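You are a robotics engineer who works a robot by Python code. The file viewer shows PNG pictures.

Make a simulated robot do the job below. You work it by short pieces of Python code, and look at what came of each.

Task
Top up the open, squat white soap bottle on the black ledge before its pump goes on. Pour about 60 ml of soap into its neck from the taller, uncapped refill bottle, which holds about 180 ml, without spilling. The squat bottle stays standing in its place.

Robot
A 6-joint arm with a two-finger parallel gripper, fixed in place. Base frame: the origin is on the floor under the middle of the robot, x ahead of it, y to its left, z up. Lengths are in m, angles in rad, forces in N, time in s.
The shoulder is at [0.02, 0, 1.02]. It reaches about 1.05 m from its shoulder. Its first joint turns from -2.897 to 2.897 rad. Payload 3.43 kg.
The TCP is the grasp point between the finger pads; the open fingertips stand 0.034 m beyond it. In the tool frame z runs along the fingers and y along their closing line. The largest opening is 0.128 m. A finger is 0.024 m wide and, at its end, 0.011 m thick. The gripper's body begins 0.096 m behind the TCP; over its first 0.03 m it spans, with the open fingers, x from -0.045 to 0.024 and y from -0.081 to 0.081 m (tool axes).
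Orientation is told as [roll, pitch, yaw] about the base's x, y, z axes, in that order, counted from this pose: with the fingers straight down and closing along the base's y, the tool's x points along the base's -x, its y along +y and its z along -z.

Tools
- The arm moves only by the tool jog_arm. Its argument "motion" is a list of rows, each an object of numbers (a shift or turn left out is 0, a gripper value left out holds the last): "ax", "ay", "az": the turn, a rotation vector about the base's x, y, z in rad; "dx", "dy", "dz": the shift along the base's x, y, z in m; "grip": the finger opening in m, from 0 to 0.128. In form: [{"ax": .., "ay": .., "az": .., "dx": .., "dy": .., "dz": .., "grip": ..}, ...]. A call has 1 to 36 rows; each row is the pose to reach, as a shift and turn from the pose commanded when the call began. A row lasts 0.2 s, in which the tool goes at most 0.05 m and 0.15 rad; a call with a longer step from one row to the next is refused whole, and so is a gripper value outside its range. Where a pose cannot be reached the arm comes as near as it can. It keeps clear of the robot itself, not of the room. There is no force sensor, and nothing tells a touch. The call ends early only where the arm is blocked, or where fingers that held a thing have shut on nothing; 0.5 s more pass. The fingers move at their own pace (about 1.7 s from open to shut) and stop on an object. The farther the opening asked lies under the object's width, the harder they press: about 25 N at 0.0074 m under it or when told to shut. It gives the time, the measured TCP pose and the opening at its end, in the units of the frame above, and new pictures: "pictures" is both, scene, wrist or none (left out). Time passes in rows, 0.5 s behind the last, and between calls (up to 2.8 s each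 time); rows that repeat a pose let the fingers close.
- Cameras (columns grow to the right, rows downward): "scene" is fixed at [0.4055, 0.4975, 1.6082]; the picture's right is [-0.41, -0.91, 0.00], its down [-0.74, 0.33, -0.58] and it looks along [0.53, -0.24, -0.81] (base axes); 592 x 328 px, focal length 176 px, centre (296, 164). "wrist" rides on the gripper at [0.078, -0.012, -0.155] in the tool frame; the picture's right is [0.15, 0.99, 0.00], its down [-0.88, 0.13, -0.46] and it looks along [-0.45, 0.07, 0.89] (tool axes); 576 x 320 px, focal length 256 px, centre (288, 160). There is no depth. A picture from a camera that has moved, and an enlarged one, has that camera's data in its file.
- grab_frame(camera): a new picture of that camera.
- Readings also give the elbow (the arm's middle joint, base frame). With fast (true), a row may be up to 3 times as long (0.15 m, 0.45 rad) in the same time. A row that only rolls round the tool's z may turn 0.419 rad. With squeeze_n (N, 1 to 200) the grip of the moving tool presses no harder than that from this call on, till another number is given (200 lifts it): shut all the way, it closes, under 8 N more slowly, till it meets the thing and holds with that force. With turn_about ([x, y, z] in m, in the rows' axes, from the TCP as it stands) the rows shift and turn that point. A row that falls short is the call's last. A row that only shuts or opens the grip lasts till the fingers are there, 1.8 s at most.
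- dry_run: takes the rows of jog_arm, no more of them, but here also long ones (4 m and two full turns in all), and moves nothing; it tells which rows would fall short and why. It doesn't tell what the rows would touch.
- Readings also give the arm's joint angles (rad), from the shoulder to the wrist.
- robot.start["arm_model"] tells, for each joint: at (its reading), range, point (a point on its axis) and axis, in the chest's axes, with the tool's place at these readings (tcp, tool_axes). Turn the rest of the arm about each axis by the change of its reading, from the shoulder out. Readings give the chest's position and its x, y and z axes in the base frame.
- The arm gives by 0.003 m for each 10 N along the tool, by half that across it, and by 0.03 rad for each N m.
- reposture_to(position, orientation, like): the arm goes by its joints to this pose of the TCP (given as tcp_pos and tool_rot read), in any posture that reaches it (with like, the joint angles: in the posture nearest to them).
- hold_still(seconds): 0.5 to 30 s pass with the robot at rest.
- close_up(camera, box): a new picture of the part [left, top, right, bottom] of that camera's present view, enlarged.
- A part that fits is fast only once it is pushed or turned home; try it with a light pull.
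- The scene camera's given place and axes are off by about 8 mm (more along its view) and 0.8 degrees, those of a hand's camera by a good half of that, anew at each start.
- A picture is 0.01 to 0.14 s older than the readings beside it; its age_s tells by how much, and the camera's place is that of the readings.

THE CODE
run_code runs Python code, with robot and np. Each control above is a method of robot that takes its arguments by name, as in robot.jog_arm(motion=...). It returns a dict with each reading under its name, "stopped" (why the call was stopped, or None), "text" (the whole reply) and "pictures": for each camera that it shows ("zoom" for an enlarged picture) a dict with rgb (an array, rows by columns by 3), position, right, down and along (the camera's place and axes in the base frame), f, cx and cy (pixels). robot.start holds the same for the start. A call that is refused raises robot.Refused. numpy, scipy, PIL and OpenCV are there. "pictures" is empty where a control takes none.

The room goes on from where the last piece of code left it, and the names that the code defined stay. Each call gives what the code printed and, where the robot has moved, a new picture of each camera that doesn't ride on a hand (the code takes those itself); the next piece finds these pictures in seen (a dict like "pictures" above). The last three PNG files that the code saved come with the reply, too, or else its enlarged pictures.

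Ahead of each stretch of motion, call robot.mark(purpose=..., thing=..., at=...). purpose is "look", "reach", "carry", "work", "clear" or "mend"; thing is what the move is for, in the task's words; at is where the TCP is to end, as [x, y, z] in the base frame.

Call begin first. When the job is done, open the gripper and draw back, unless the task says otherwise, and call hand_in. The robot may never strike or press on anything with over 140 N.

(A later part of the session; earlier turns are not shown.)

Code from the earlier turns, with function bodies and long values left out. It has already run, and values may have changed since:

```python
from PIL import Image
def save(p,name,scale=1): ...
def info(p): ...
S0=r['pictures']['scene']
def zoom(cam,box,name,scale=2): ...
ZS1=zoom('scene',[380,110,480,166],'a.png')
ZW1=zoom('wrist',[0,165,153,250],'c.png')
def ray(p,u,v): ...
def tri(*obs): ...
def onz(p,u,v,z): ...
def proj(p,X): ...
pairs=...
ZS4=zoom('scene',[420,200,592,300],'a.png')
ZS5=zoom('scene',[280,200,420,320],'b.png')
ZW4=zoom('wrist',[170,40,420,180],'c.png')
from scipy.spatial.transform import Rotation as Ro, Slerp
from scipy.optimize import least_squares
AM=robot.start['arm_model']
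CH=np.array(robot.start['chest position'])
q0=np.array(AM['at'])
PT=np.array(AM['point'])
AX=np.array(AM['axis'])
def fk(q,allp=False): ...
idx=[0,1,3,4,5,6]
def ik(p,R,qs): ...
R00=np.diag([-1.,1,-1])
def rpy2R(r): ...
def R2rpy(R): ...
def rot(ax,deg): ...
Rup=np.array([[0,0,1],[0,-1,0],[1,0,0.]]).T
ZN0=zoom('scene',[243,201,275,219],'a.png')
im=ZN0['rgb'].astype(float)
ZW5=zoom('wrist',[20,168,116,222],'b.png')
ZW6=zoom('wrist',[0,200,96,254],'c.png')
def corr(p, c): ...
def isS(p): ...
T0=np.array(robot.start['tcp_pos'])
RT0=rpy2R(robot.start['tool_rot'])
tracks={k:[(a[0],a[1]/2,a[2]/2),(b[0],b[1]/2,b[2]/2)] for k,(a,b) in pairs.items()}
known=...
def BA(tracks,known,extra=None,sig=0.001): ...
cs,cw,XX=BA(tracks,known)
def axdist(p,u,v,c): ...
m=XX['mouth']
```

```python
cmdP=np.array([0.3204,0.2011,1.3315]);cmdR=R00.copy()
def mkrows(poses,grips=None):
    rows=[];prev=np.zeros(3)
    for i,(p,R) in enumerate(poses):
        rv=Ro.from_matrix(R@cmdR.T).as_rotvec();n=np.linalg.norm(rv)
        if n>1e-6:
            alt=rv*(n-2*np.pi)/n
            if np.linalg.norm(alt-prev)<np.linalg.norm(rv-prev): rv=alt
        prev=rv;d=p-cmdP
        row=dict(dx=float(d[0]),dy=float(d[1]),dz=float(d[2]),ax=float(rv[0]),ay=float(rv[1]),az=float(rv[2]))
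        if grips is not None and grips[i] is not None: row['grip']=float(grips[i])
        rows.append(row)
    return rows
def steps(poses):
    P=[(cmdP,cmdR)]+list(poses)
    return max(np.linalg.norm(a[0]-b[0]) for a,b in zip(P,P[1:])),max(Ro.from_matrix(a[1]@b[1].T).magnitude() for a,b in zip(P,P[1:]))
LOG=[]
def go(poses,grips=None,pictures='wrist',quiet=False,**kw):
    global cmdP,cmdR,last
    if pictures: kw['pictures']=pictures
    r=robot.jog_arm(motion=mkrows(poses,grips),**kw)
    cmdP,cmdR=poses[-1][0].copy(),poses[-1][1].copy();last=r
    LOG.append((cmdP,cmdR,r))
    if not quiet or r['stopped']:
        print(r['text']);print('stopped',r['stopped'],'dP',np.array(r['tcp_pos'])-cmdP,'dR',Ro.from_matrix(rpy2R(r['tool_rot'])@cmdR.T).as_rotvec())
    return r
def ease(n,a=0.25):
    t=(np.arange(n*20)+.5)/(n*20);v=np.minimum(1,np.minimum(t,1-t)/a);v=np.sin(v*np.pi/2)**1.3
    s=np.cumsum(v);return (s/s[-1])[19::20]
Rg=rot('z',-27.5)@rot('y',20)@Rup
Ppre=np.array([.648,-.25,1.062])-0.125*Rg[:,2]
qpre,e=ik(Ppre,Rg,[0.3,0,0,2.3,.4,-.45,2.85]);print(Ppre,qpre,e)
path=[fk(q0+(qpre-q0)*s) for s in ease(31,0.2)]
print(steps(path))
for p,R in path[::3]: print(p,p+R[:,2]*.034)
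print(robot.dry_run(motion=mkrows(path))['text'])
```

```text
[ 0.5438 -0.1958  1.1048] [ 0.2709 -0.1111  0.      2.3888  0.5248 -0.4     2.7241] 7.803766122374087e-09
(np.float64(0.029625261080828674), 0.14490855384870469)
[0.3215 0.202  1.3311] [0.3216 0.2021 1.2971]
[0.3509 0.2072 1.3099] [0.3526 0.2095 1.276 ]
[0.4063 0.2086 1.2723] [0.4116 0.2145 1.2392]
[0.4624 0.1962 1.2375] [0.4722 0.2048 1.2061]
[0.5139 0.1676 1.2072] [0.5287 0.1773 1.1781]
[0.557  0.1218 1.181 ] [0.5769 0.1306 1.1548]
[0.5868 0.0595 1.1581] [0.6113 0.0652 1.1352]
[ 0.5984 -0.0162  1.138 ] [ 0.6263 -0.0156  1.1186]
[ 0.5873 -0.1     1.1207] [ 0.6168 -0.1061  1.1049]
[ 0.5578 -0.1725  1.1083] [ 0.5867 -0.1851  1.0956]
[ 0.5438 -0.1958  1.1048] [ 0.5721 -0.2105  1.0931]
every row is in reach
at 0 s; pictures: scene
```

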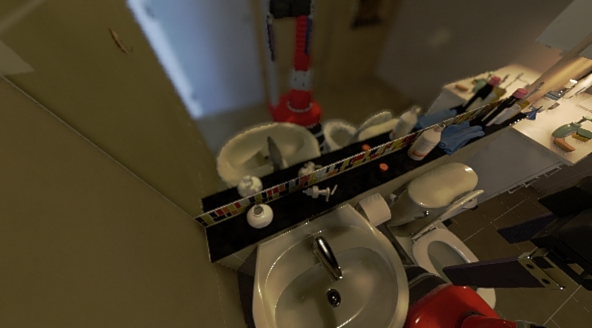

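```python
def ikpos(p,q):
    q=q.copy()
    def f(x):
        q[[0,1,3]]=x;return fk(q)[0]-p
    s=least_squares(f,q[[0,1,3]]);q[[0,1,3]]=s.x;return q
P0=fk(q0)[0];Pc=np.array([0.50,0.02,1.19])
path=[];Q=[]
for s in ease(32,0.2):
    q=ikpos((1-s)**2*P0+2*s*(1-s)*Pc+s*s*Ppre,q0+(qpre-q0)*s);Q.append(q);path.append(fk(q))
print(steps(path))
for q,(p,R) in list(zip(Q,path))[::3]: print(p,q)
print(robot.dry_run(motion=mkrows(path))['text'])
```

```text
(np.float64(0.0209772962687593), 0.15176506684150526)
[0.321  0.2008 1.3315] [-0.5851 -0.1224  0.      1.3806  0.0014  1.8792  0.5953]
[0.3401 0.1809 1.3162] [-0.4923 -0.1755  0.      1.4747  0.0298  1.7552  0.7111]
[0.3751 0.1417 1.2874] [-0.3217 -0.2656  0.      1.6482  0.0854  1.5132  0.9371]
[0.4088 0.0991 1.2583] [-0.1622 -0.34    0.      1.8187  0.1444  1.2564  1.1771]
[0.4391 0.0557 1.2305] [-0.0296 -0.3888  0.      1.9729  0.2034  0.9995  1.417 ]
[0.466  0.0115 1.2042] [ 0.0745 -0.4082  0.      2.1073  0.2624  0.7426  1.6569]
[ 0.4894 -0.0336  1.1794] [ 0.1515 -0.3953  0.      2.218   0.3214  0.4857  1.8969]
[ 0.5094 -0.0796  1.156 ] [ 0.205  -0.3494  0.      2.3021  0.3804  0.2288  2.1368]
[ 0.5259 -0.1264  1.134 ] [ 0.2401 -0.2722  0.      2.3582  0.4394 -0.0281  2.3768]
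[ 0.5384 -0.1713  1.1146] [ 0.2619 -0.1735  0.      2.385   0.495  -0.27    2.6028]
[ 0.5436 -0.1946  1.1052] [ 0.2705 -0.114   0.      2.3888  0.5235 -0.394   2.7186]
every row is in reach
at 0 s; pictures: scene
```

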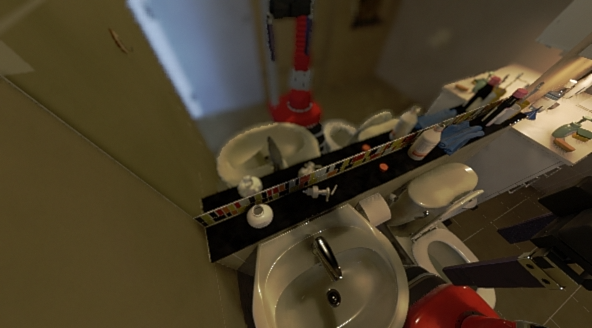

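```python
path=[]
for s in ease(34,0.2):
    q=ikpos((1-s)**2*P0+2*s*(1-s)*Pc+s*s*Ppre,q0+(qpre-q0)*s);path.append(fk(q))
path[-1]=(Ppre,Rg)
print(steps(path))
robot.mark(purpose='reach',thing='refill bottle',at=[0.638,-0.245,1.065])
g=[None]*34;g[18]=0.088
r=go(path,g)
W1=r['pictures']['wrist'];save(W1,'wrist.png',2);print(info(W1))
```

```text
(np.float64(0.019726002588856165), 0.14252012376773357)
time: 7.9
tcp_pos: [0.5438, -0.1955, 1.1039]
tool_rot: [0.012, 1.22, 2.672]
finger_gap: 0.0879
joint angles: [0.267, -0.113, 0.0, 2.386, 0.548, -0.394, 2.7]
elbow: [0.015, 0.0004, 1.4213]
joints allow a turn about the tool's z of: [0.175, -5.76]
chest position: [-0.0002, 0.0006, 1.0191]
chest axes: [[1.0, -0.0001, -0.0002], [0.0001, 1.0, 0.0], [0.0002, 0.0, 1.0]]
stopped None dP [-0.      0.0003 -0.0009] dR [-0.0029  0.0034 -0.0009]
({'position': array([ 0.4445, -0.1314,  1.2295]), 'right': array([-0.4117, -0.9002,  0.1417]), 'down': array([-0.7101,  0.2195, -0.6689]), 'along': array([ 0.5711, -0.3761, -0.7297]), 'f': 255.9, 'cx': 288.0, 'cy': 160.0, 'age_s': 0.054}, (320, 576, 3))
at 8 s; pictures: scene, wrist.png
```

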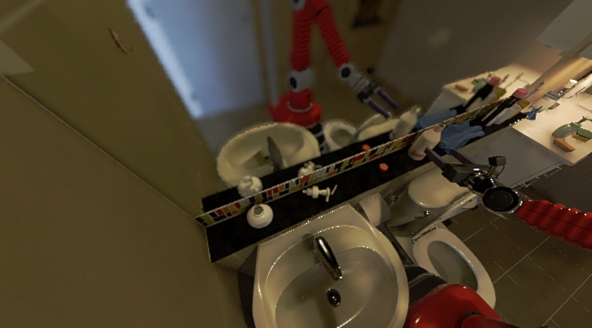

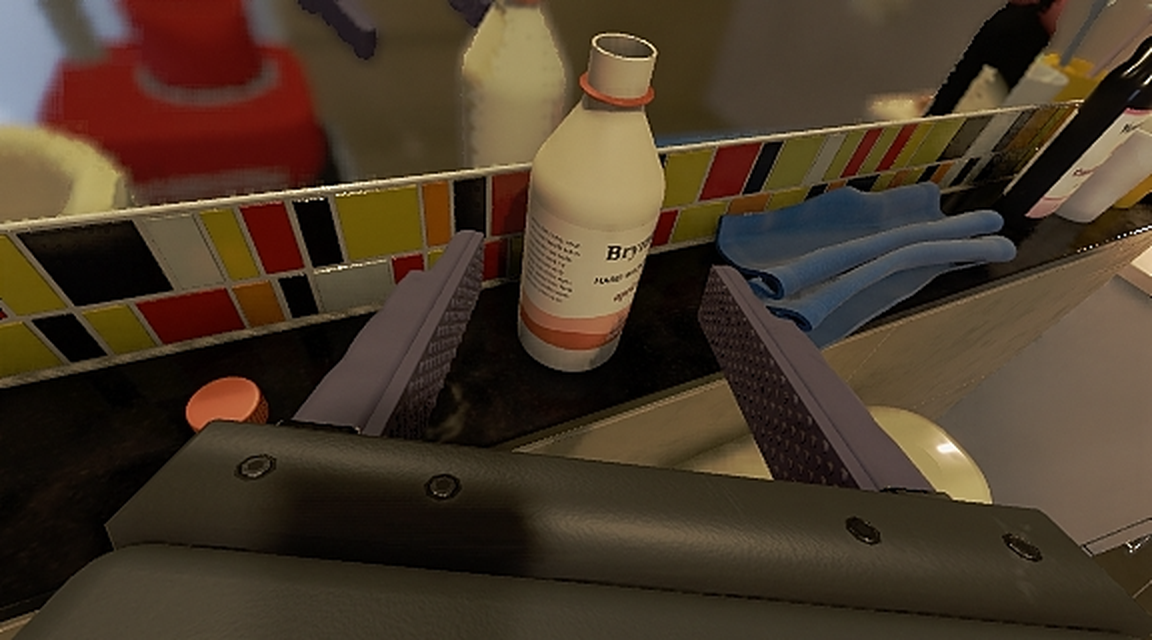

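```python
ZA=zoom('wrist',[130,8,454,188],'a.png')
ZB=zoom('wrist',[220,10,382,100],'b.png')
ZC=zoom('wrist',[210,98,372,188],'c.png')
print(info(ZA))
```

```text
({'position': array([ 0.4445, -0.1314,  1.2295]), 'right': array([-0.4117, -0.9002,  0.1417]), 'down': array([-0.7101,  0.2195, -0.6689]), 'along': array([ 0.5711, -0.3761, -0.7297]), 'f': 454.9, 'cx': 280.9, 'cy': 270.2, 'age_s': 0.054}, (320, 576, 3))
at 8 s; pictures: a.png, b.png, c.png
```

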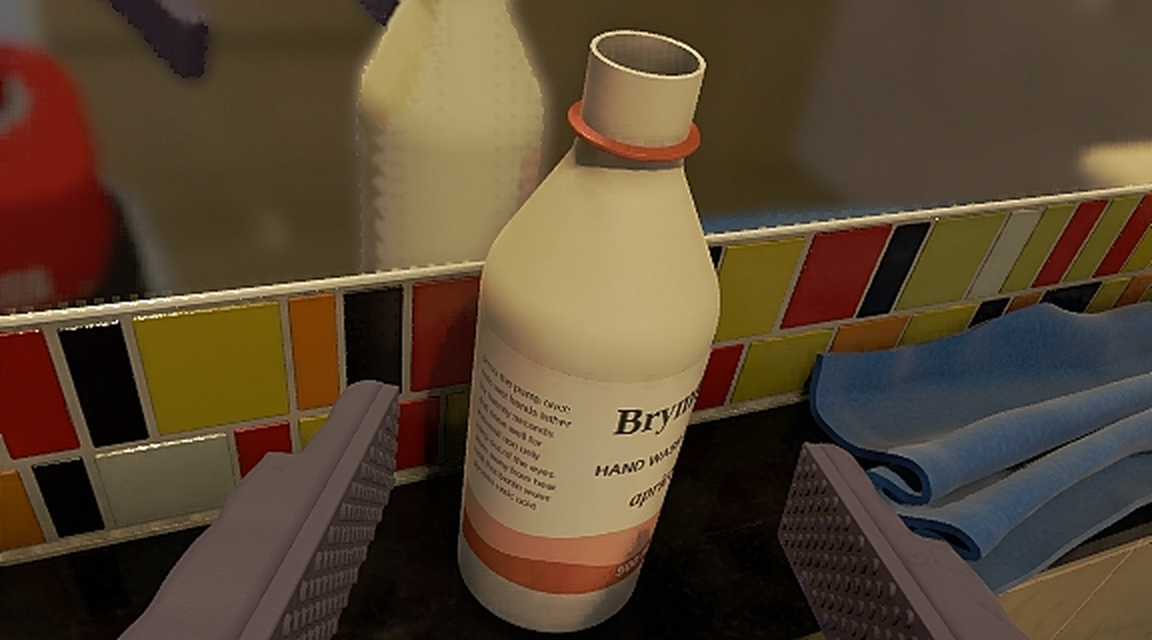

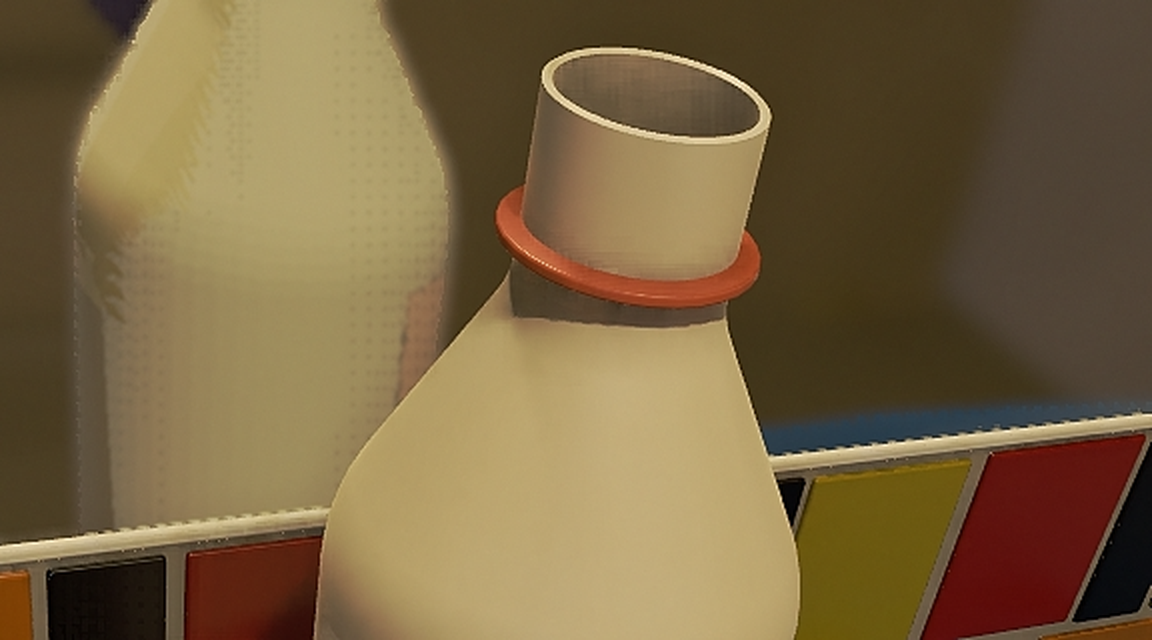

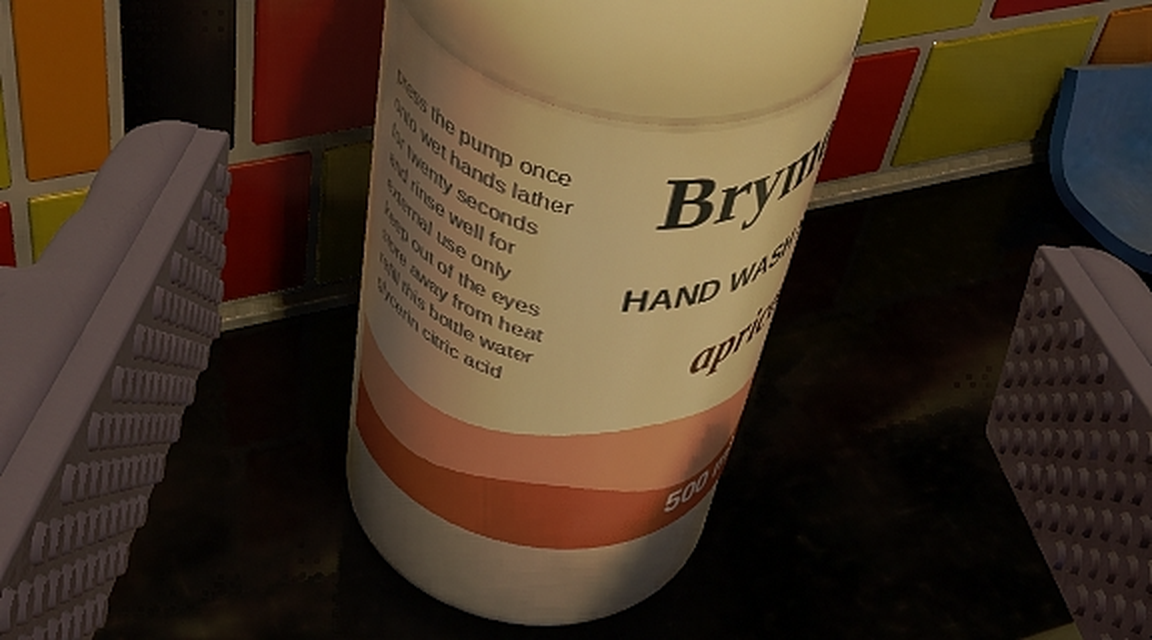

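```python
h=lambda p,u,v:(p,u/2,v/2)
tracks['mouth']=[h(ZS1,723,181),h(ZW6,142.5,485),h(ZB,656.5,93)]
del tracks['acid'],tracks['press']
tracks['B']=[h(ZC,658,230),h(ZW5,392,342),h(ZS1,620,432)]
tracks['Hh']=[h(ZC,623,311),h(ZW5,481,297),h(ZS1,585,461)]
tracks['once']=[h(ZC,566,179),h(ZW5,447,405),h(ZS1,592,417)]
tracks['acid']=[h(ZC,497,372),h(ZW5,648,290),h(ZS1,511,485)]
tracks['clothback']=[h(ZC,1066,69),h(ZW6,137,38)]
tracks['clothfront']=[h(W1,817,347),h(ZS1,826,537)]
tracks['yTL']=[h(ZA,133,320),h(ZS1,175,370)]
tracks['yTR']=[h(ZA,283,302),h(ZS1,265,333)]
tracks['yBR']=[h(ZA,289,414),h(ZS1,215,406)]
tracks['yBL']=[h(ZA,160,435),h(ZS1,133,440)]
tracks['cap']=[h(W1,222,402),(S0,959.5/2.5,416.5/2.5)]
cs,cw,XX=BA(tracks,[])
cs2,cw2,XX2=BA(tracks,known)
m=XX['mouth']
print([axdist(corr(ZB,cw),u/2,v/2,m) for u,v in [(540,90),(525,185),(510,268),(440,352),(355,460),(328,515),(314,635)]])
print([axdist(corr(ZB,cw),u/2,v/2,m) for u,v in [(768,130),(745,228),(727,320),(762,440),(794,545),(800,590),(797,638)]])
print([axdist(corr(ZC,cw),u/2,v/2,m) for u,v in [(385,10),(363,290),(347,470),(864,5),(780,295),(700,545)]])
```

```text
cost 64.74712803893948 30
cs [ 0.0052  0.0035  0.0047  0.008   0.0281 -0.0121] [0.0038 0.0024 0.0043 0.003  0.0037 0.0044]
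cw [-0.0067 -0.0012 -0.0052 -0.0044  0.001   0.0053] [0.0012 0.0012 0.004  0.0028 0.0016 0.0039]
tube_far [0.6419 0.1863 0.9857] [0.0035 0.0009 0.0048]
tube_near [0.6157 0.2246 0.9874] [0.0034 0.0009 0.0049]
nozzle [0.5969 0.2564 0.9897] [0.0034 0.001  0.005 ]
pumptail [0.6615 0.327  1.0091] [0.0039 0.0012 0.005 ]
H [0.5959 0.5127 1.0505] [0.004  0.0026 0.0052]
E [0.5953 0.4926 1.049 ] [0.0039 0.0024 0.0052]
mouth [ 0.6374 -0.247   1.1563] [0.0027 0.0014 0.0034]
drain [0.3121 0.3485 0.7471] [0.003  0.0023 0.0079]
redcorner [ 0.6388 -0.209   1.0033] [0.003  0.0021 0.0041]
B [ 0.6033 -0.2382  1.0697] [0.0028 0.0014 0.0037]
Hh [ 0.6043 -0.2361  1.0538] [0.0028 0.0014 0.0037]
once [ 0.61   -0.226   1.0762] [0.0028 0.0013 0.0036]
acid [ 0.6122 -0.2216  1.0378] [0.0028 0.0012 0.0037]
clothback [ 0.7023 -0.4153  0.9929] [0.0105 0.0118 0.0104]
clothfront [ 0.5734 -0.4271  0.9614] [0.0037 0.0058 0.0063]
yTL [ 0.6977 -0.1254  1.061 ] [0.0028 0.0009 0.0035]
yTR [ 0.6977 -0.1694  1.0608] [0.0028 0.001  0.0035]
yBR [ 0.6937 -0.1671  1.0195] [0.0028 0.0009 0.0036]
yBL [ 0.6934 -0.1253  1.02  ] [0.0028 0.0008 0.0036]
cap [ 0.6363 -0.051   0.9919] [0.0026 0.0007 0.0036]
cost 70.45144514403177 42
cs [ 0.0056  0.0032  0.008   0.0093  0.026  -0.0081] [0.003  0.0019 0.0018 0.0024 0.0032 0.0036]
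cw [-0.0079  0.0006 -0.     -0.0029  0.0012  0.0079] [0.0007 0.0009 0.0013 0.0027 0.0014 0.003 ]
tube_far [0.6457 0.1854 0.9806] [0.0021 0.0007 0.0031]
tube_near [0.6196 0.2238 0.9824] [0.0021 0.0007 0.0031]
nozzle [0.6008 0.2557 0.9847] [0.002  0.0008 0.0032]
pumptail [0.6658 0.3262 1.0039] [0.0025 0.001  0.0033]
H [0.6006 0.5127 1.0453] [0.0026 0.0021 0.0036]
E [0.6    0.4926 1.0438] [0.0025 0.002  0.0035]
mouth [ 0.6393 -0.2476  1.1517] [0.0015 0.001  0.0012]
drain [0.3157 0.3493 0.7398] [0.0017 0.0018 0.0058]
redcorner [ 0.6413 -0.21    0.9983] [0.0019 0.002  0.0025]
B [ 0.6053 -0.2385  1.0653] [0.0016 0.0012 0.0016]
Hh [ 0.6064 -0.2365  1.0494] [0.0015 0.0012 0.0017]
once [ 0.612  -0.2264  1.0717] [0.0015 0.0011 0.0015]
acid [ 0.6144 -0.2221  1.0333] [0.0015 0.001  0.0017]
clothback [ 0.6998 -0.4106  0.9925] [0.0089 0.0105 0.0089]
clothfront [ 0.5756 -0.4276  0.9563] [0.0027 0.0057 0.0053]
yTL [ 0.7001 -0.1263  1.0566] [0.0014 0.0006 0.0013]
yTR [ 0.7    -0.1702  1.0565] [0.0016 0.0007 0.0014]
yBR [ 0.6962 -0.1679  1.0151] [0.0016 0.0006 0.0015]
yBL [ 0.696  -0.1261  1.0156] [0.0015 0.0005 0.0015]
cap [ 0.6391 -0.0517  0.9874] [0.0012 0.0005 0.0015]
[(0.0135, 1.1544), (0.0135, 1.1435), (0.0138, 1.1333), (0.0211, 1.1213), (0.0307, 1.1051), (0.0337, 1.0966), (0.0342, 1.0768)]
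[(0.0136, 1.1551), (0.0137, 1.1437), (0.0142, 1.1323), (0.0224, 1.1183), (0.0304, 1.1055), (0.0329, 1.0994), (0.0345, 1.0922)]
[(0.0342, 1.0766), (0.034, 1.0203), (0.0341, 0.9738), (0.0337, 1.093), (0.0347, 1.0375), (0.0346, 0.9724)]
at 8 s; pictures: none, as the robot has not moved
```

```python
import cv2
def C(p): return corr(p,cs if isS(p) else cw)
for k in tracks: print(k,[np.round((proj(C(p),XX[k])-[u,v])/p['f']*1000,1) for p,u,v in tracks[k]])
def rect(p,x=0.70,y0=0.0,y1=-0.5,z0=0.95,z1=1.08,res=0.0004):
    ys=np.arange(y0,y1,-res);zs=np.arange(z1,z0,-res);Y,Zz=np.meshgrid(ys,zs)
    uv=proj(C(p),np.stack([np.full_like(Y,x),Y,Zz],-1)).astype(np.float32)-.5
    return cv2.remap(p['rgb'],uv[...,0],uv[...,1],cv2.INTER_CUBIC)
ZD=zoom('wrist',[0,70,252,210],'b.png')
ZS6=zoom('scene',[340,130,440,186],'c.png')
Image.fromarray(np.vstack([rect(p) for p in (ZS1,ZS6,ZA,ZD,ZW1)])).save('a.png')
```

```text
tube_far [array([-0. ,  0.1]), array([-0.1,  0.1])]
tube_near [array([ 0.1, -0.3]), array([ 0.1, -0.2])]
nozzle [array([ 0. , -0.2]), array([ 0.1, -0.2])]
pumptail [array([-0.,  0.]), array([-0.,  0.])]
H [array([ 0. , -0.3]), array([ 0.2, -0.3])]
E [array([ 0.1, -0.5]), array([ 0.3, -0.4])]
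mouth [array([ 1.1, -0. ]), array([0.4, 1.3]), array([0. , 0.5])]
drain [array([-0. ,  0.5]), array([-0.4,  0.4])]
redcorner [array([-0.4,  1.2]), array([-0.5,  0.6])]
B [array([-0. , -0.3]), array([-0.5,  0. ]), array([-0.5,  1.3])]
Hh [array([-0.2, -0.7]), array([-0.5, -0.9]), array([-0.6,  1.3])]
once [array([ 0.1, -0.3]), array([-0.2,  0.1]), array([-0.3,  1.2])]
acid [array([-0. , -0.9]), array([-0.3, -0.6]), array([-0.5,  1.9])]
clothback [array([ 0.9, -0.7]), array([ 1.1, -0.4])]
clothfront [array([-0.6,  2.8]), array([ 0.8, -6.1])]
yTL [array([-0.4,  1.3]), array([ 0.7, -3.6])]
yTR [array([-0.2,  0.7]), array([ 0.5, -1.8])]
yBR [array([ 0.3, -1.3]), array([-0.5,  3.4])]
yBL [array([ 0.2, -0.8]), array([-0.3,  2.2])]
cap [array([0. , 0.2]), array([-0. , -0.5])]
at 8 s; pictures: b.png, c.png, a.png
```

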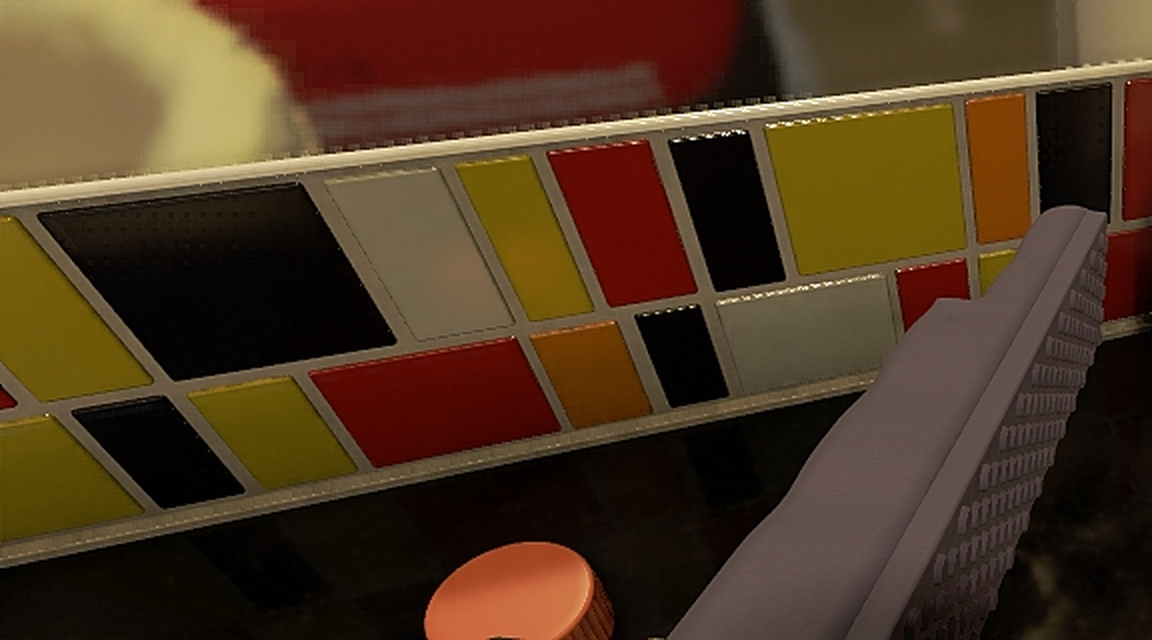

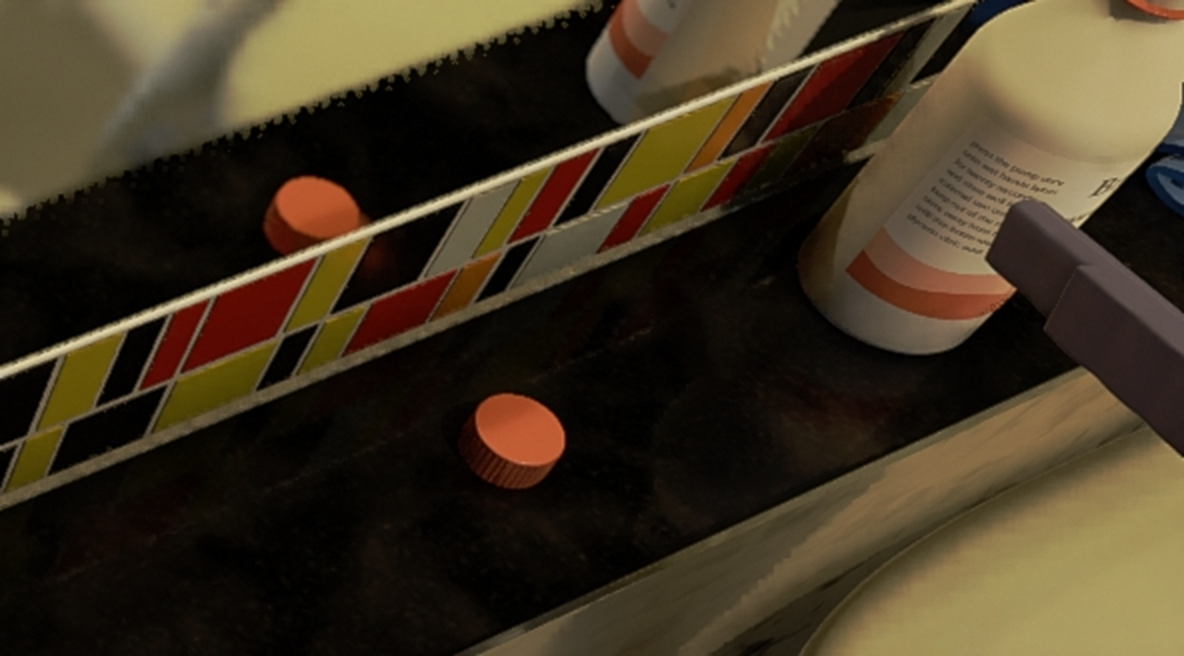

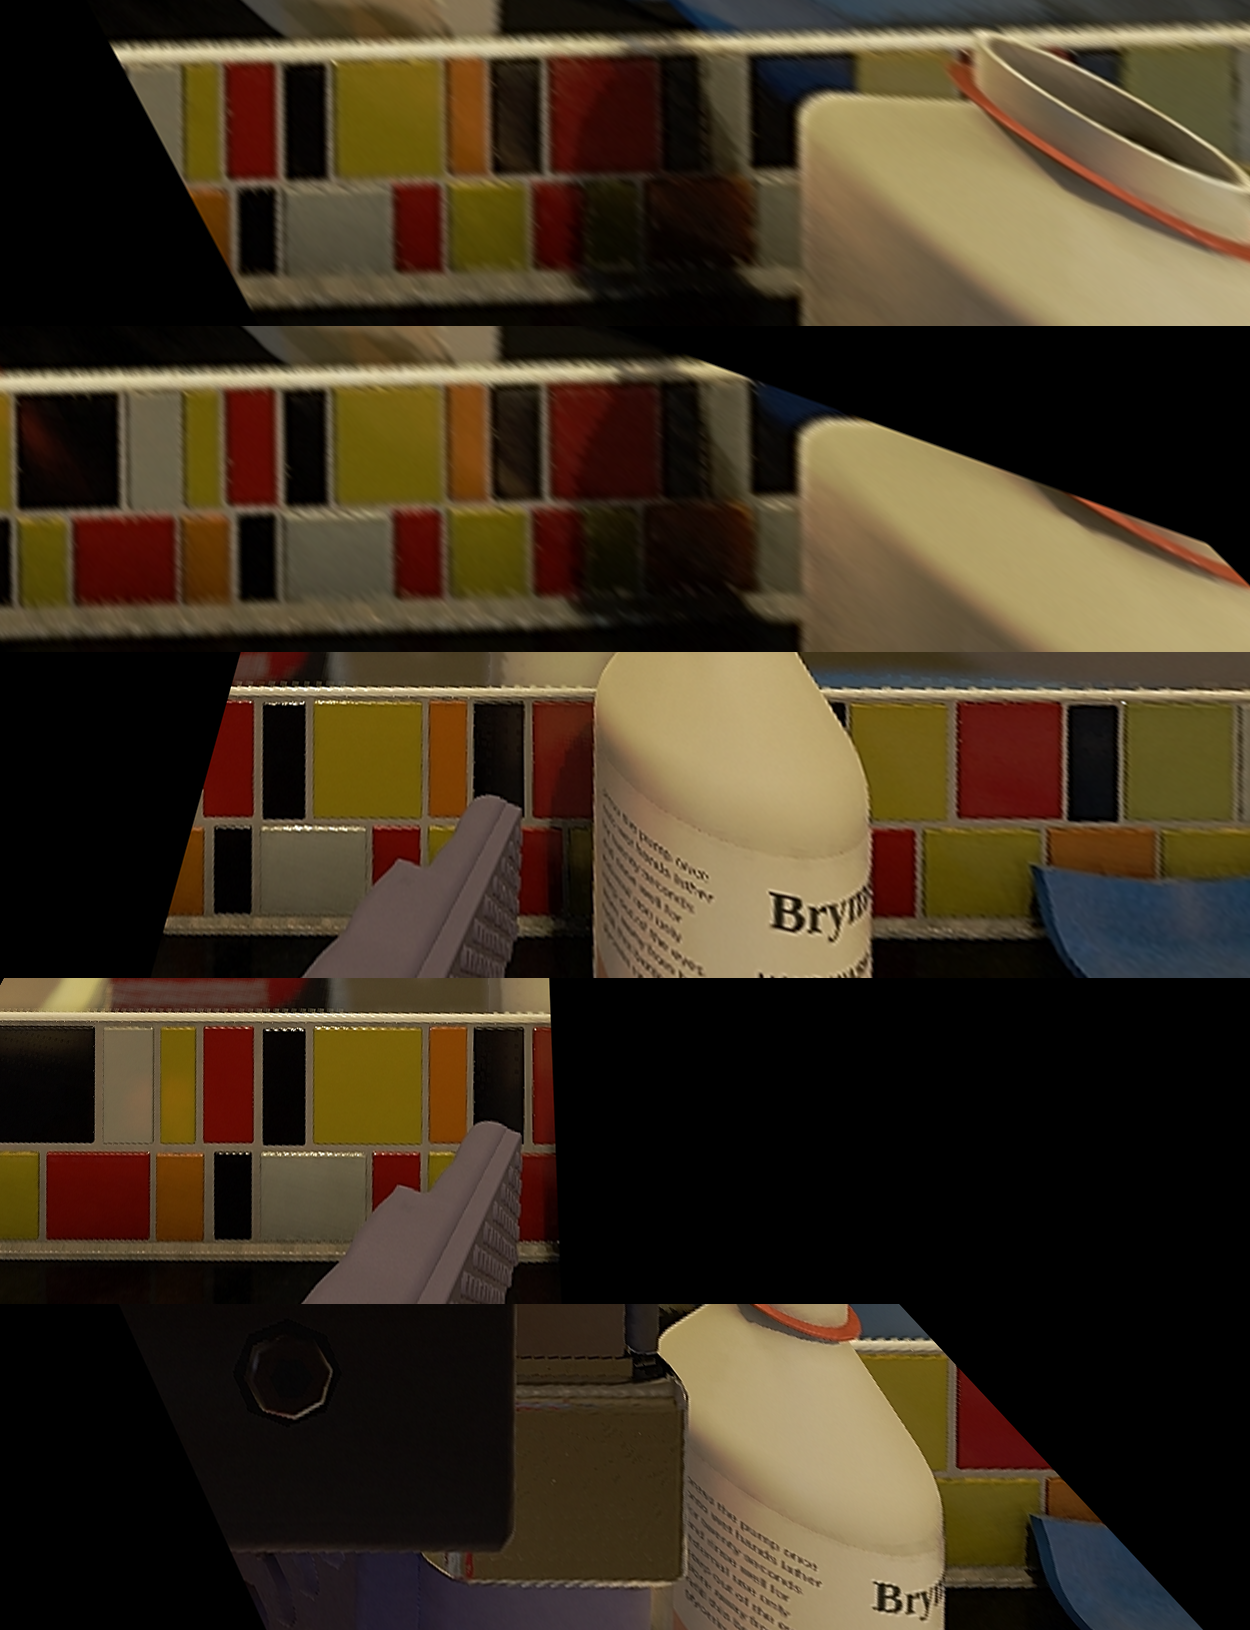

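```python
def unrect(p,c,r): 
    uv=proj(C(p),[0.70,-0.0004*(c-.5),1.08-0.0004*(r%326-.5)]);return (p,uv[0],uv[1])
for k in ('yTL','yTR','yBR','yBL','clothfront','clothback'): tracks.pop(k)
for i,(a,b) in enumerate([((123,509),(99,1147)),((222,508),(199,1147)),((280,507),(258,1147.5)),((331,506.5),(310,1148)),((443,504),(425,1148)),((545,502),(528,1148))]):
    tracks['J%d'%i]=[unrect(ZS6,*a),unrect(ZD,*b)]
tracks['J7']=[unrect(ZA,953,825),unrect(ZW1,952,1473)]
tracks['cap']=[h(ZD,508,601),h(ZS6,519,429)]
def extra(X,cs,cw):
    J=np.array([X[k] for k in X if k[0]=='J']);zj=J[:,2].mean();pf=np.polyfit(J[:,1],J[:,0],1)
    r=list((J[:,2]-zj)/.0003)+list((J[:,0]-np.polyval(pf,J[:,1]))/.0003)
    return np.array(r)
cs,cw,XX=BA(tracks,known,extra)
for k in tracks: print(k,[np.round((proj(C(p),XX[k])-[u,v])/p['f']*1000,1) for p,u,v in tracks[k]])
_=BA(tracks,[],extra)
```

```text
cost 13.056529037598484 57
cs [ 0.0042  0.0022  0.0037  0.0098  0.0225 -0.0029] [0.0028 0.0019 0.0018 0.0023 0.0029 0.0035]
cw [-0.0083  0.002   0.0016  0.0017  0.0008  0.0056] [0.0008 0.0008 0.0013 0.0021 0.0014 0.0028]
tube_far [0.6498 0.1849 0.9728] [0.0021 0.0007 0.003 ]
tube_near [0.6236 0.2237 0.9742] [0.0021 0.0007 0.0031]
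nozzle [0.6048 0.256  0.9762] [0.002  0.0007 0.0031]
pumptail [0.6715 0.3276 0.9947] [0.0025 0.001  0.0032]
H [0.6065 0.5179 1.0347] [0.0026 0.0021 0.0035]
E [0.6057 0.4972 1.0335] [0.0026 0.002  0.0034]
mouth [ 0.6393 -0.2467  1.1508] [0.0015 0.001  0.0011]
drain [0.315  0.3521 0.7207] [0.0015 0.0019 0.006 ]
redcorner [ 0.6428 -0.2114  0.9951] [0.0019 0.0019 0.0024]
B [ 0.6058 -0.2382  1.0643] [0.0015 0.0012 0.0015]
Hh [ 0.6071 -0.2364  1.0482] [0.0015 0.0011 0.0016]
once [ 0.6125 -0.2262  1.0707] [0.0015 0.001  0.0015]
acid [ 0.6153 -0.2221  1.0319] [0.0014 0.001  0.0016]
cap [ 0.6405 -0.0514  0.984 ] [0.0011 0.0005 0.0015]
J0 [ 0.7002 -0.0412  1.0095] [0.0012 0.0005 0.0013]
J1 [ 0.7001 -0.0807  1.0095] [0.0012 0.0005 0.0013]
J2 [ 0.7001 -0.104   1.0095] [0.0012 0.0005 0.0013]
J3 [ 0.7    -0.1245  1.0094] [0.0013 0.0005 0.0013]
J4 [ 0.7    -0.1698  1.0095] [0.0013 0.0006 0.0013]
J5 [ 0.7    -0.2105  1.0096] [0.0014 0.0007 0.0013]
J7 [ 0.6996 -0.3775  1.0094] [0.0019 0.0013 0.0013]
tube_far [array([-0.1,  0.6]), array([-0.3,  0.4])]
tube_near [array([-0.,  0.]), array([-0.,  0.])]
nozzle [array([ 0. , -0.1]), array([ 0.1, -0.1])]
pumptail [array([-0.2,  1. ]), array([-0.6,  0.7])]
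H [array([ 0. , -0.2]), array([ 0.1, -0.1])]
E [array([ 0. , -0.3]), array([ 0.2, -0.2])]
mouth [array([ 0.2, -0.2]), array([-0.2,  0.1]), array([-0.2,  0.1])]
drain [array([ 0. , -0.5]), array([ 0.3, -0.4])]
redcorner [array([-0.1,  0.4]), array([-0.2,  0.2])]
B [array([-0.1,  0.1]), array([-0.1, -0. ]), array([-0. , -0.2])]
Hh [array([-0.1, -0.2]), array([-0. , -0.7]), array([-0.1, -0.3])]
once [array([ 0., -0.]), array([0.1, 0. ]), array([ 0.1, -0. ])]
acid [array([ 0.1, -0.2]), array([ 0.3, -0. ]), array([0.1, 0.4])]
cap [array([0. , 0.1]), array([-0. , -0.3])]
J0 [array([-0.1,  0. ]), array([ 0. , -0.1])]
J1 [array([-0.1, -0.1]), array([0. , 0.1])]
J2 [array([-0.1, -0. ]), array([ 0., -0.])]
J3 [array([ 0.1, -0.1]), array([-0.1, -0.1])]
J4 [array([ 0.3, -0.1]), array([-0.1,  0.1])]
J5 [array([-0. ,  0.1]), array([0.1, 0.3])]
J7 [array([ 0.1, -0.2]), array([0.2, 0.1])]
cost 10.708661504857522 45
cs [ 0.0038  0.0033 -0.0013  0.0104  0.0236 -0.0049] [0.0035 0.0023 0.0044 0.0028 0.0034 0.0044]
cw [-0.0071  0.0007 -0.0038  0.0012  0.0006  0.0037] [0.0013 0.0011 0.004  0.0022 0.0016 0.0037]
tube_far [0.6467 0.1858 0.9769] [0.0034 0.0009 0.0047]
tube_near [0.6204 0.2245 0.9783] [0.0034 0.0009 0.0048]
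nozzle [0.6015 0.2568 0.9802] [0.0034 0.001  0.0049]
pumptail [0.668  0.3286 0.9988] [0.0039 0.0012 0.0049]
H [0.6028 0.5189 1.0386] [0.004  0.0025 0.005 ]
E [0.602  0.4982 1.0375] [0.0039 0.0023 0.005 ]
mouth [ 0.6366 -0.2458  1.1556] [0.0027 0.0014 0.0034]
drain [0.3116 0.3522 0.7248] [0.0029 0.0023 0.0078]
redcorner [ 0.6401 -0.2105  0.9999] [0.003  0.0021 0.0041]
B [ 0.6032 -0.2375  1.069 ] [0.0028 0.0014 0.0036]
Hh [ 0.6045 -0.2357  1.0529] [0.0027 0.0014 0.0036]
once [ 0.6098 -0.2254  1.0754] [0.0027 0.0013 0.0036]
acid [ 0.6126 -0.2214  1.0366] [0.0027 0.0012 0.0036]
cap [ 0.6376 -0.0506  0.9885] [0.0026 0.0007 0.0036]
J0 [ 0.6972 -0.0403  1.014 ] [0.0026 0.0008 0.0035]
J1 [ 0.6973 -0.0798  1.014 ] [0.0026 0.0008 0.0035]
J2 [ 0.6973 -0.1031  1.014 ] [0.0026 0.0008 0.0035]
J3 [ 0.6973 -0.1236  1.0139] [0.0026 0.0008 0.0035]
J4 [ 0.6974 -0.169   1.014 ] [0.0027 0.0009 0.0035]
J5 [ 0.6974 -0.2097  1.0141] [0.0027 0.001  0.0035]
J7 [ 0.6974 -0.3771  1.014 ] [0.0031 0.0016 0.0035]
at 8 s; pictures: none, as the robot has not moved
```

```python
import matplotlib
```

```text
Traceback (most recent call last):
  File "code16", line 2, in <module>
    import matplotlib
ModuleNotFoundError: No module named 'matplotlib'
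at 8 s; pictures: none, as the robot has not moved
```

```python
from scipy.ndimage import map_coordinates, gaussian_filter1d
from PIL import ImageDraw
def trace(p,poly,w=4,step=3):
    # poly in 2x px; returns subpixel edge points in native px
    poly=np.array(poly,float)/2;out=[];im=p['rgb'].astype(float)
    for a,b in zip(poly,poly[1:]):
        L=np.linalg.norm(b-a);t=(b-a)/L;n=np.array([-t[1],t[0]])
        for s in np.arange(0,L,step):
            ks=np.arange(-w,w+.01,.1);val=0
            for ds in (-1,0,1):
                pts=a+t*(s+ds)+ks[:,None]*n
                val=val+np.stack([map_coordinates(im[...,c],[pts[:,1]-.5,pts[:,0]-.5],order=1,mode='nearest') for c in range(3)],-1)
            g=np.linalg.norm(gaussian_filter1d(val,6,axis=0,order=1,mode='nearest'),axis=1)
            out.append(a+t*s+ks[g.argmax()]*n)
    return np.array(out)
EL=[(ZB,trace(ZB,[(540,88),(526,180)],2.5)),(ZB,trace(ZB,[(511,264),(506,278),(440,352),(358,455),(338,488),(327,520),(314,635)],3)),(ZC,trace(ZC,[(385,10),(363,290),(348,455)],2.5))]
ER=[(ZB,trace(ZB,[(768,130),(746,224)],2.5)),(ZB,trace(ZB,[(727,305),(727,322),(762,440),(792,535),(800,575),(797,636)],3)),(ZC,trace(ZC,[(864,5),(850,65),(780,295),(705,528)],3))]
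EB=[(ZC,trace(ZC,[(347,470),(353,508),(385,558),(440,599),(500,619),(560,626),(620,616),(670,589),(696,555)],3))]
m=XX['mouth'];zs=np.arange(0.966,1.153,0.001)
def env(E,c):
    R=[]
    for p,pts in E:
        for u,v in pts:
            o,d=ray(C(p),u,v);X=o+np.outer((zs-o[2])/d[2],d);R.append(np.linalg.norm(X[:,:2]-c[:2],axis=1))
    return np.min(R,0)
rl,rr,rb=env(EL,m),env(ER,m),env(EB,m)
for i,z in enumerate(zs):
    if i<14 or (z>1.085 and i%2==0) or i%10==0: print(round(z,3),np.round(np.array([rl[i],rr[i],(rl[i]+rr[i])/2,rb[i]])*1000,2))
for P_,nm in ((ZB,'a.png'),(ZC,'b.png')):
    im=Image.fromarray(P_['rgb']).resize((1152,640),Image.LANCZOS);d=ImageDraw.Draw(im)
    for p,pts in EL+ER+EB:
        if p is P_:
            for u,v in pts*2: d.ellipse([u-1,v-1,u+1,v+1],fill=(0,255,255))
    im.save(nm)
ZE=zoom('wrist',[276,12,348,52],'c.png')
```

```text
0.966 [35.21 34.73 34.97 29.23]
0.967 [35.   34.53 34.76 30.  ]
0.968 [34.81 34.35 34.58 30.76]
0.969 [34.64 34.19 34.42 31.52]
0.97 [34.49 34.06 34.28 32.29]
0.971 [34.37 33.95 34.16 32.99]
0.972 [34.27 33.86 34.07 33.45]
0.973 [34.19 33.8  34.   33.66]
0.974 [34.14 33.76 33.95 33.86]
0.975 [34.11 33.75 33.93 34.07]
0.976 [34.1  33.76 33.93 34.28]
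0.977 [34.12 33.76 33.94 34.51]
0.978 [34.13 33.77 33.95 34.73]
0.979 [34.16 33.77 33.96 34.9 ]
0.986 [34.2  33.82 34.01 36.73]
0.996 [34.14 33.82 33.98 40.84]
1.006 [34.12 34.2  34.16 46.28]
1.016 [34.14 34.23 34.18 52.64]
1.026 [34.17 34.28 34.22 59.63]
1.036 [34.15 34.13 34.14 67.06]
1.046 [34.06 34.13 34.1  74.78]
1.056 [34.08 34.25 34.17 82.73]
1.066 [34.04 33.72 33.88 90.83]
1.076 [34.03 34.41 34.22 99.06]
1.086 [ 33.95  33.95  33.95 107.38]
1.088 [ 33.78  33.78  33.78 109.05]
1.09 [ 33.42  33.46  33.44 110.73]
1.092 [ 32.99  32.92  32.95 112.4 ]
1.094 [ 32.32  32.21  32.27 114.09]
1.096 [ 31.42  31.37  31.4  115.77]
1.098 [ 30.36  30.28  30.32 117.45]
1.1 [ 29.2   29.14  29.17 119.14]
1.102 [ 28.    28.02  28.01 120.83]
1.104 [ 26.84  26.8   26.82 122.53]
1.106 [ 25.65  25.6   25.63 124.22]
1.108 [ 24.47  24.48  24.48 125.92]
1.11 [ 23.29  23.29  23.29 127.61]
1.112 [ 22.1   22.15  22.13 129.31]
1.114 [ 20.89  20.94  20.92 131.02]
1.116 [ 19.74  19.84  19.79 132.72]
1.118 [ 18.58  18.65  18.62 134.42]
1.12 [ 17.39  17.45  17.42 136.13]
1.122 [ 16.21  16.31  16.26 137.84]
1.124 [ 15.07  15.2   15.13 139.55]
1.126 [ 14.21  14.37  14.29 141.26]
1.128 [ 13.7   13.84  13.77 142.97]
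1.13 [ 14.09  14.11  14.1  144.68]
1.132 [ 15.9   15.73  15.81 146.4 ]
1.134 [ 18.73  18.42  18.58 148.11]
1.136 [ 15.67  15.5   15.58 149.83]
1.138 [ 13.73  13.81  13.77 151.54]
1.14 [ 13.45  13.64  13.55 153.26]
1.142 [ 13.42  13.68  13.55 154.98]
1.144 [ 13.46  13.67  13.57 156.7 ]
1.146 [ 13.42  13.68  13.55 158.42]
1.148 [ 13.42  13.69  13.55 160.15]
1.15 [ 13.65  13.7   13.68 161.87]
1.152 [ 15.87  15.46  15.67 163.59]
at 8 s; pictures: a.png, b.png, c.png
```

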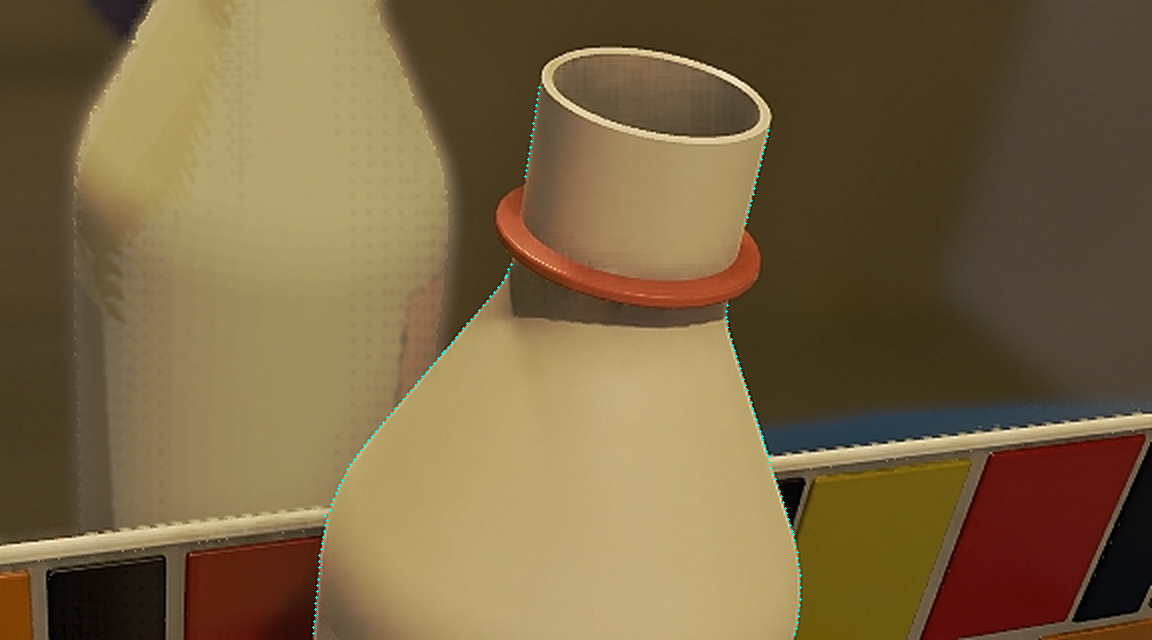

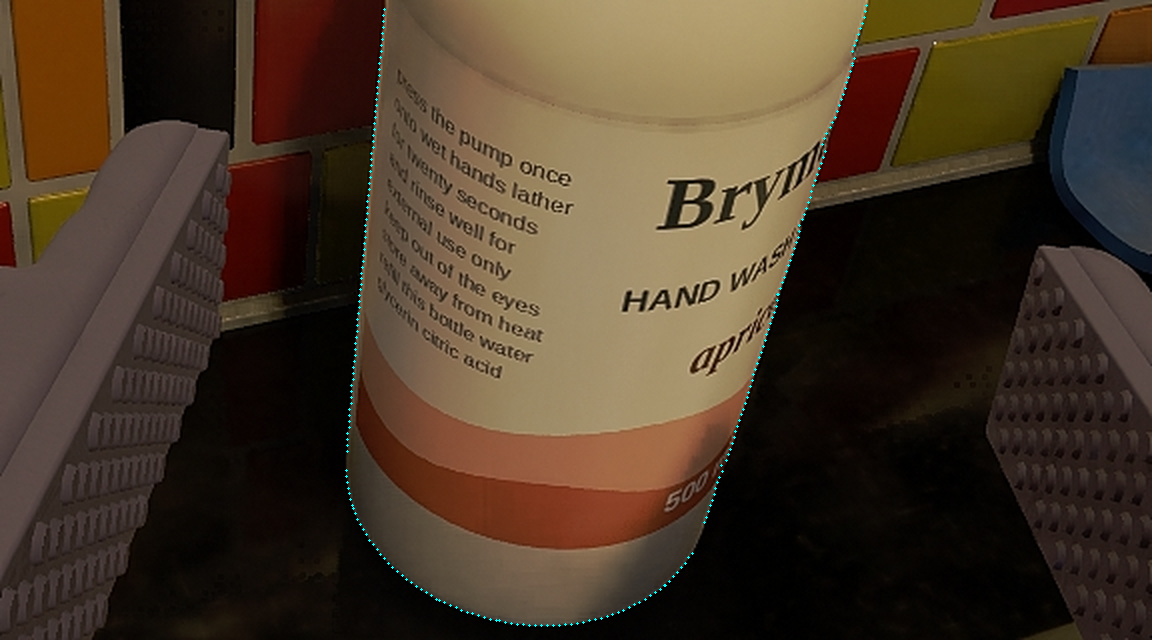

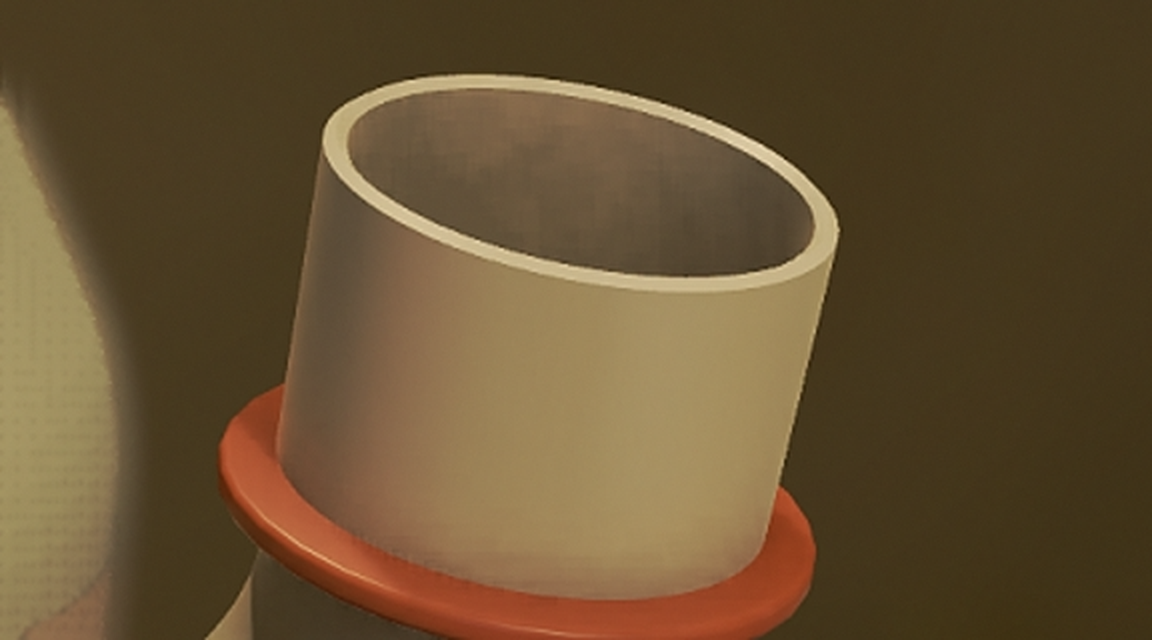

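```python
def Vret(th,R=32.8,rn=12.3,H=179.,z1=120.,z2=154.6,head=0.):
    # ml that stay below the lip at tilt th (deg)
    z=np.arange(.125,H,.25);r=np.interp(z,[0,z1,z2,H],[R,R,rn,rn]);t=np.radians(th)
    u=np.clip((-rn+((H-z)*np.cos(t)+head)/np.sin(t))/r,-1,1)
    return float(np.sum(r*r*(np.arccos(-u)+u*np.sqrt(1-u*u)))*.25/1000)
print([(t,round(Vret(t),1)) for t in range(72,92)],Vret(1))
BX=np.array([0.6393,-0.2467,1.072])
Pg=BX-0.010*Rg[:,2]+[0,0,0.0005]
print(Pg,ik(Pg,Rg,qpre))
print('tip corner x',max((Pg+Rg@[a,b,.034])[0] for a in (-.012,.012) for b in (-.055,.055)))
path=[(Ppre+(Pg-Ppre)*s,Rg) for s in ease(8,0.4)]
print(robot.dry_run(motion=mkrows(path))['text'])
robot.mark(purpose='reach',thing='refill bottle',at=Pg.tolist())
r=go(path)
W2=r['pictures']['wrist'];save(W2,'wrist.png',2)
ZF=zoom('wrist',[150,0,510,200],'a.png')
ZS7=zoom('scene',[380,110,480,166],'b.png')
```

```text
[(72, 398.3), (73, 389.5), (74, 379.6), (75, 368.3), (76, 355.3), (77, 340.8), (78, 325.3), (79, 309.0), (80, 292.3), (81, 275.2), (82, 257.8), (83, 240.2), (84, 222.6), (85, 205.0), (86, 187.5), (87, 170.1), (88, 153.0), (89, 136.2), (90, 119.7), (91, 103.8)] 476.1605008409625
[ 0.631  -0.2424  1.0759] (array([ 0.3218,  0.1619,  0.    ,  2.1624,  0.3667, -0.4257,  2.8596]), np.float64(9.9569431643038e-11))
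tip corner x 0.6883411014233409
every row is in reach
time: 9.8
tcp_pos: [0.6308, -0.243, 1.0754]
tool_rot: [0.012, 1.218, 2.672]
finger_gap: 0.0879
joint angles: [0.319, 0.157, 0.0, 2.159, 0.384, -0.415, 2.84]
elbow: [0.115, -0.0324, 1.4082]
joints allow a turn about the tool's z of: [0.175, -5.76]
chest position: [-0.0001, 0.0006, 1.0191]
chest axes: [[1.0, -0.0001, -0.0003], [0.0001, 1.0, 0.0], [0.0003, 0.0, 1.0]]
stopped None dP [-0.0002 -0.0006 -0.0005] dR [-0.002   0.0052 -0.0009]
at 10 s; pictures: scene, wrist.png, a.png, b.png
```

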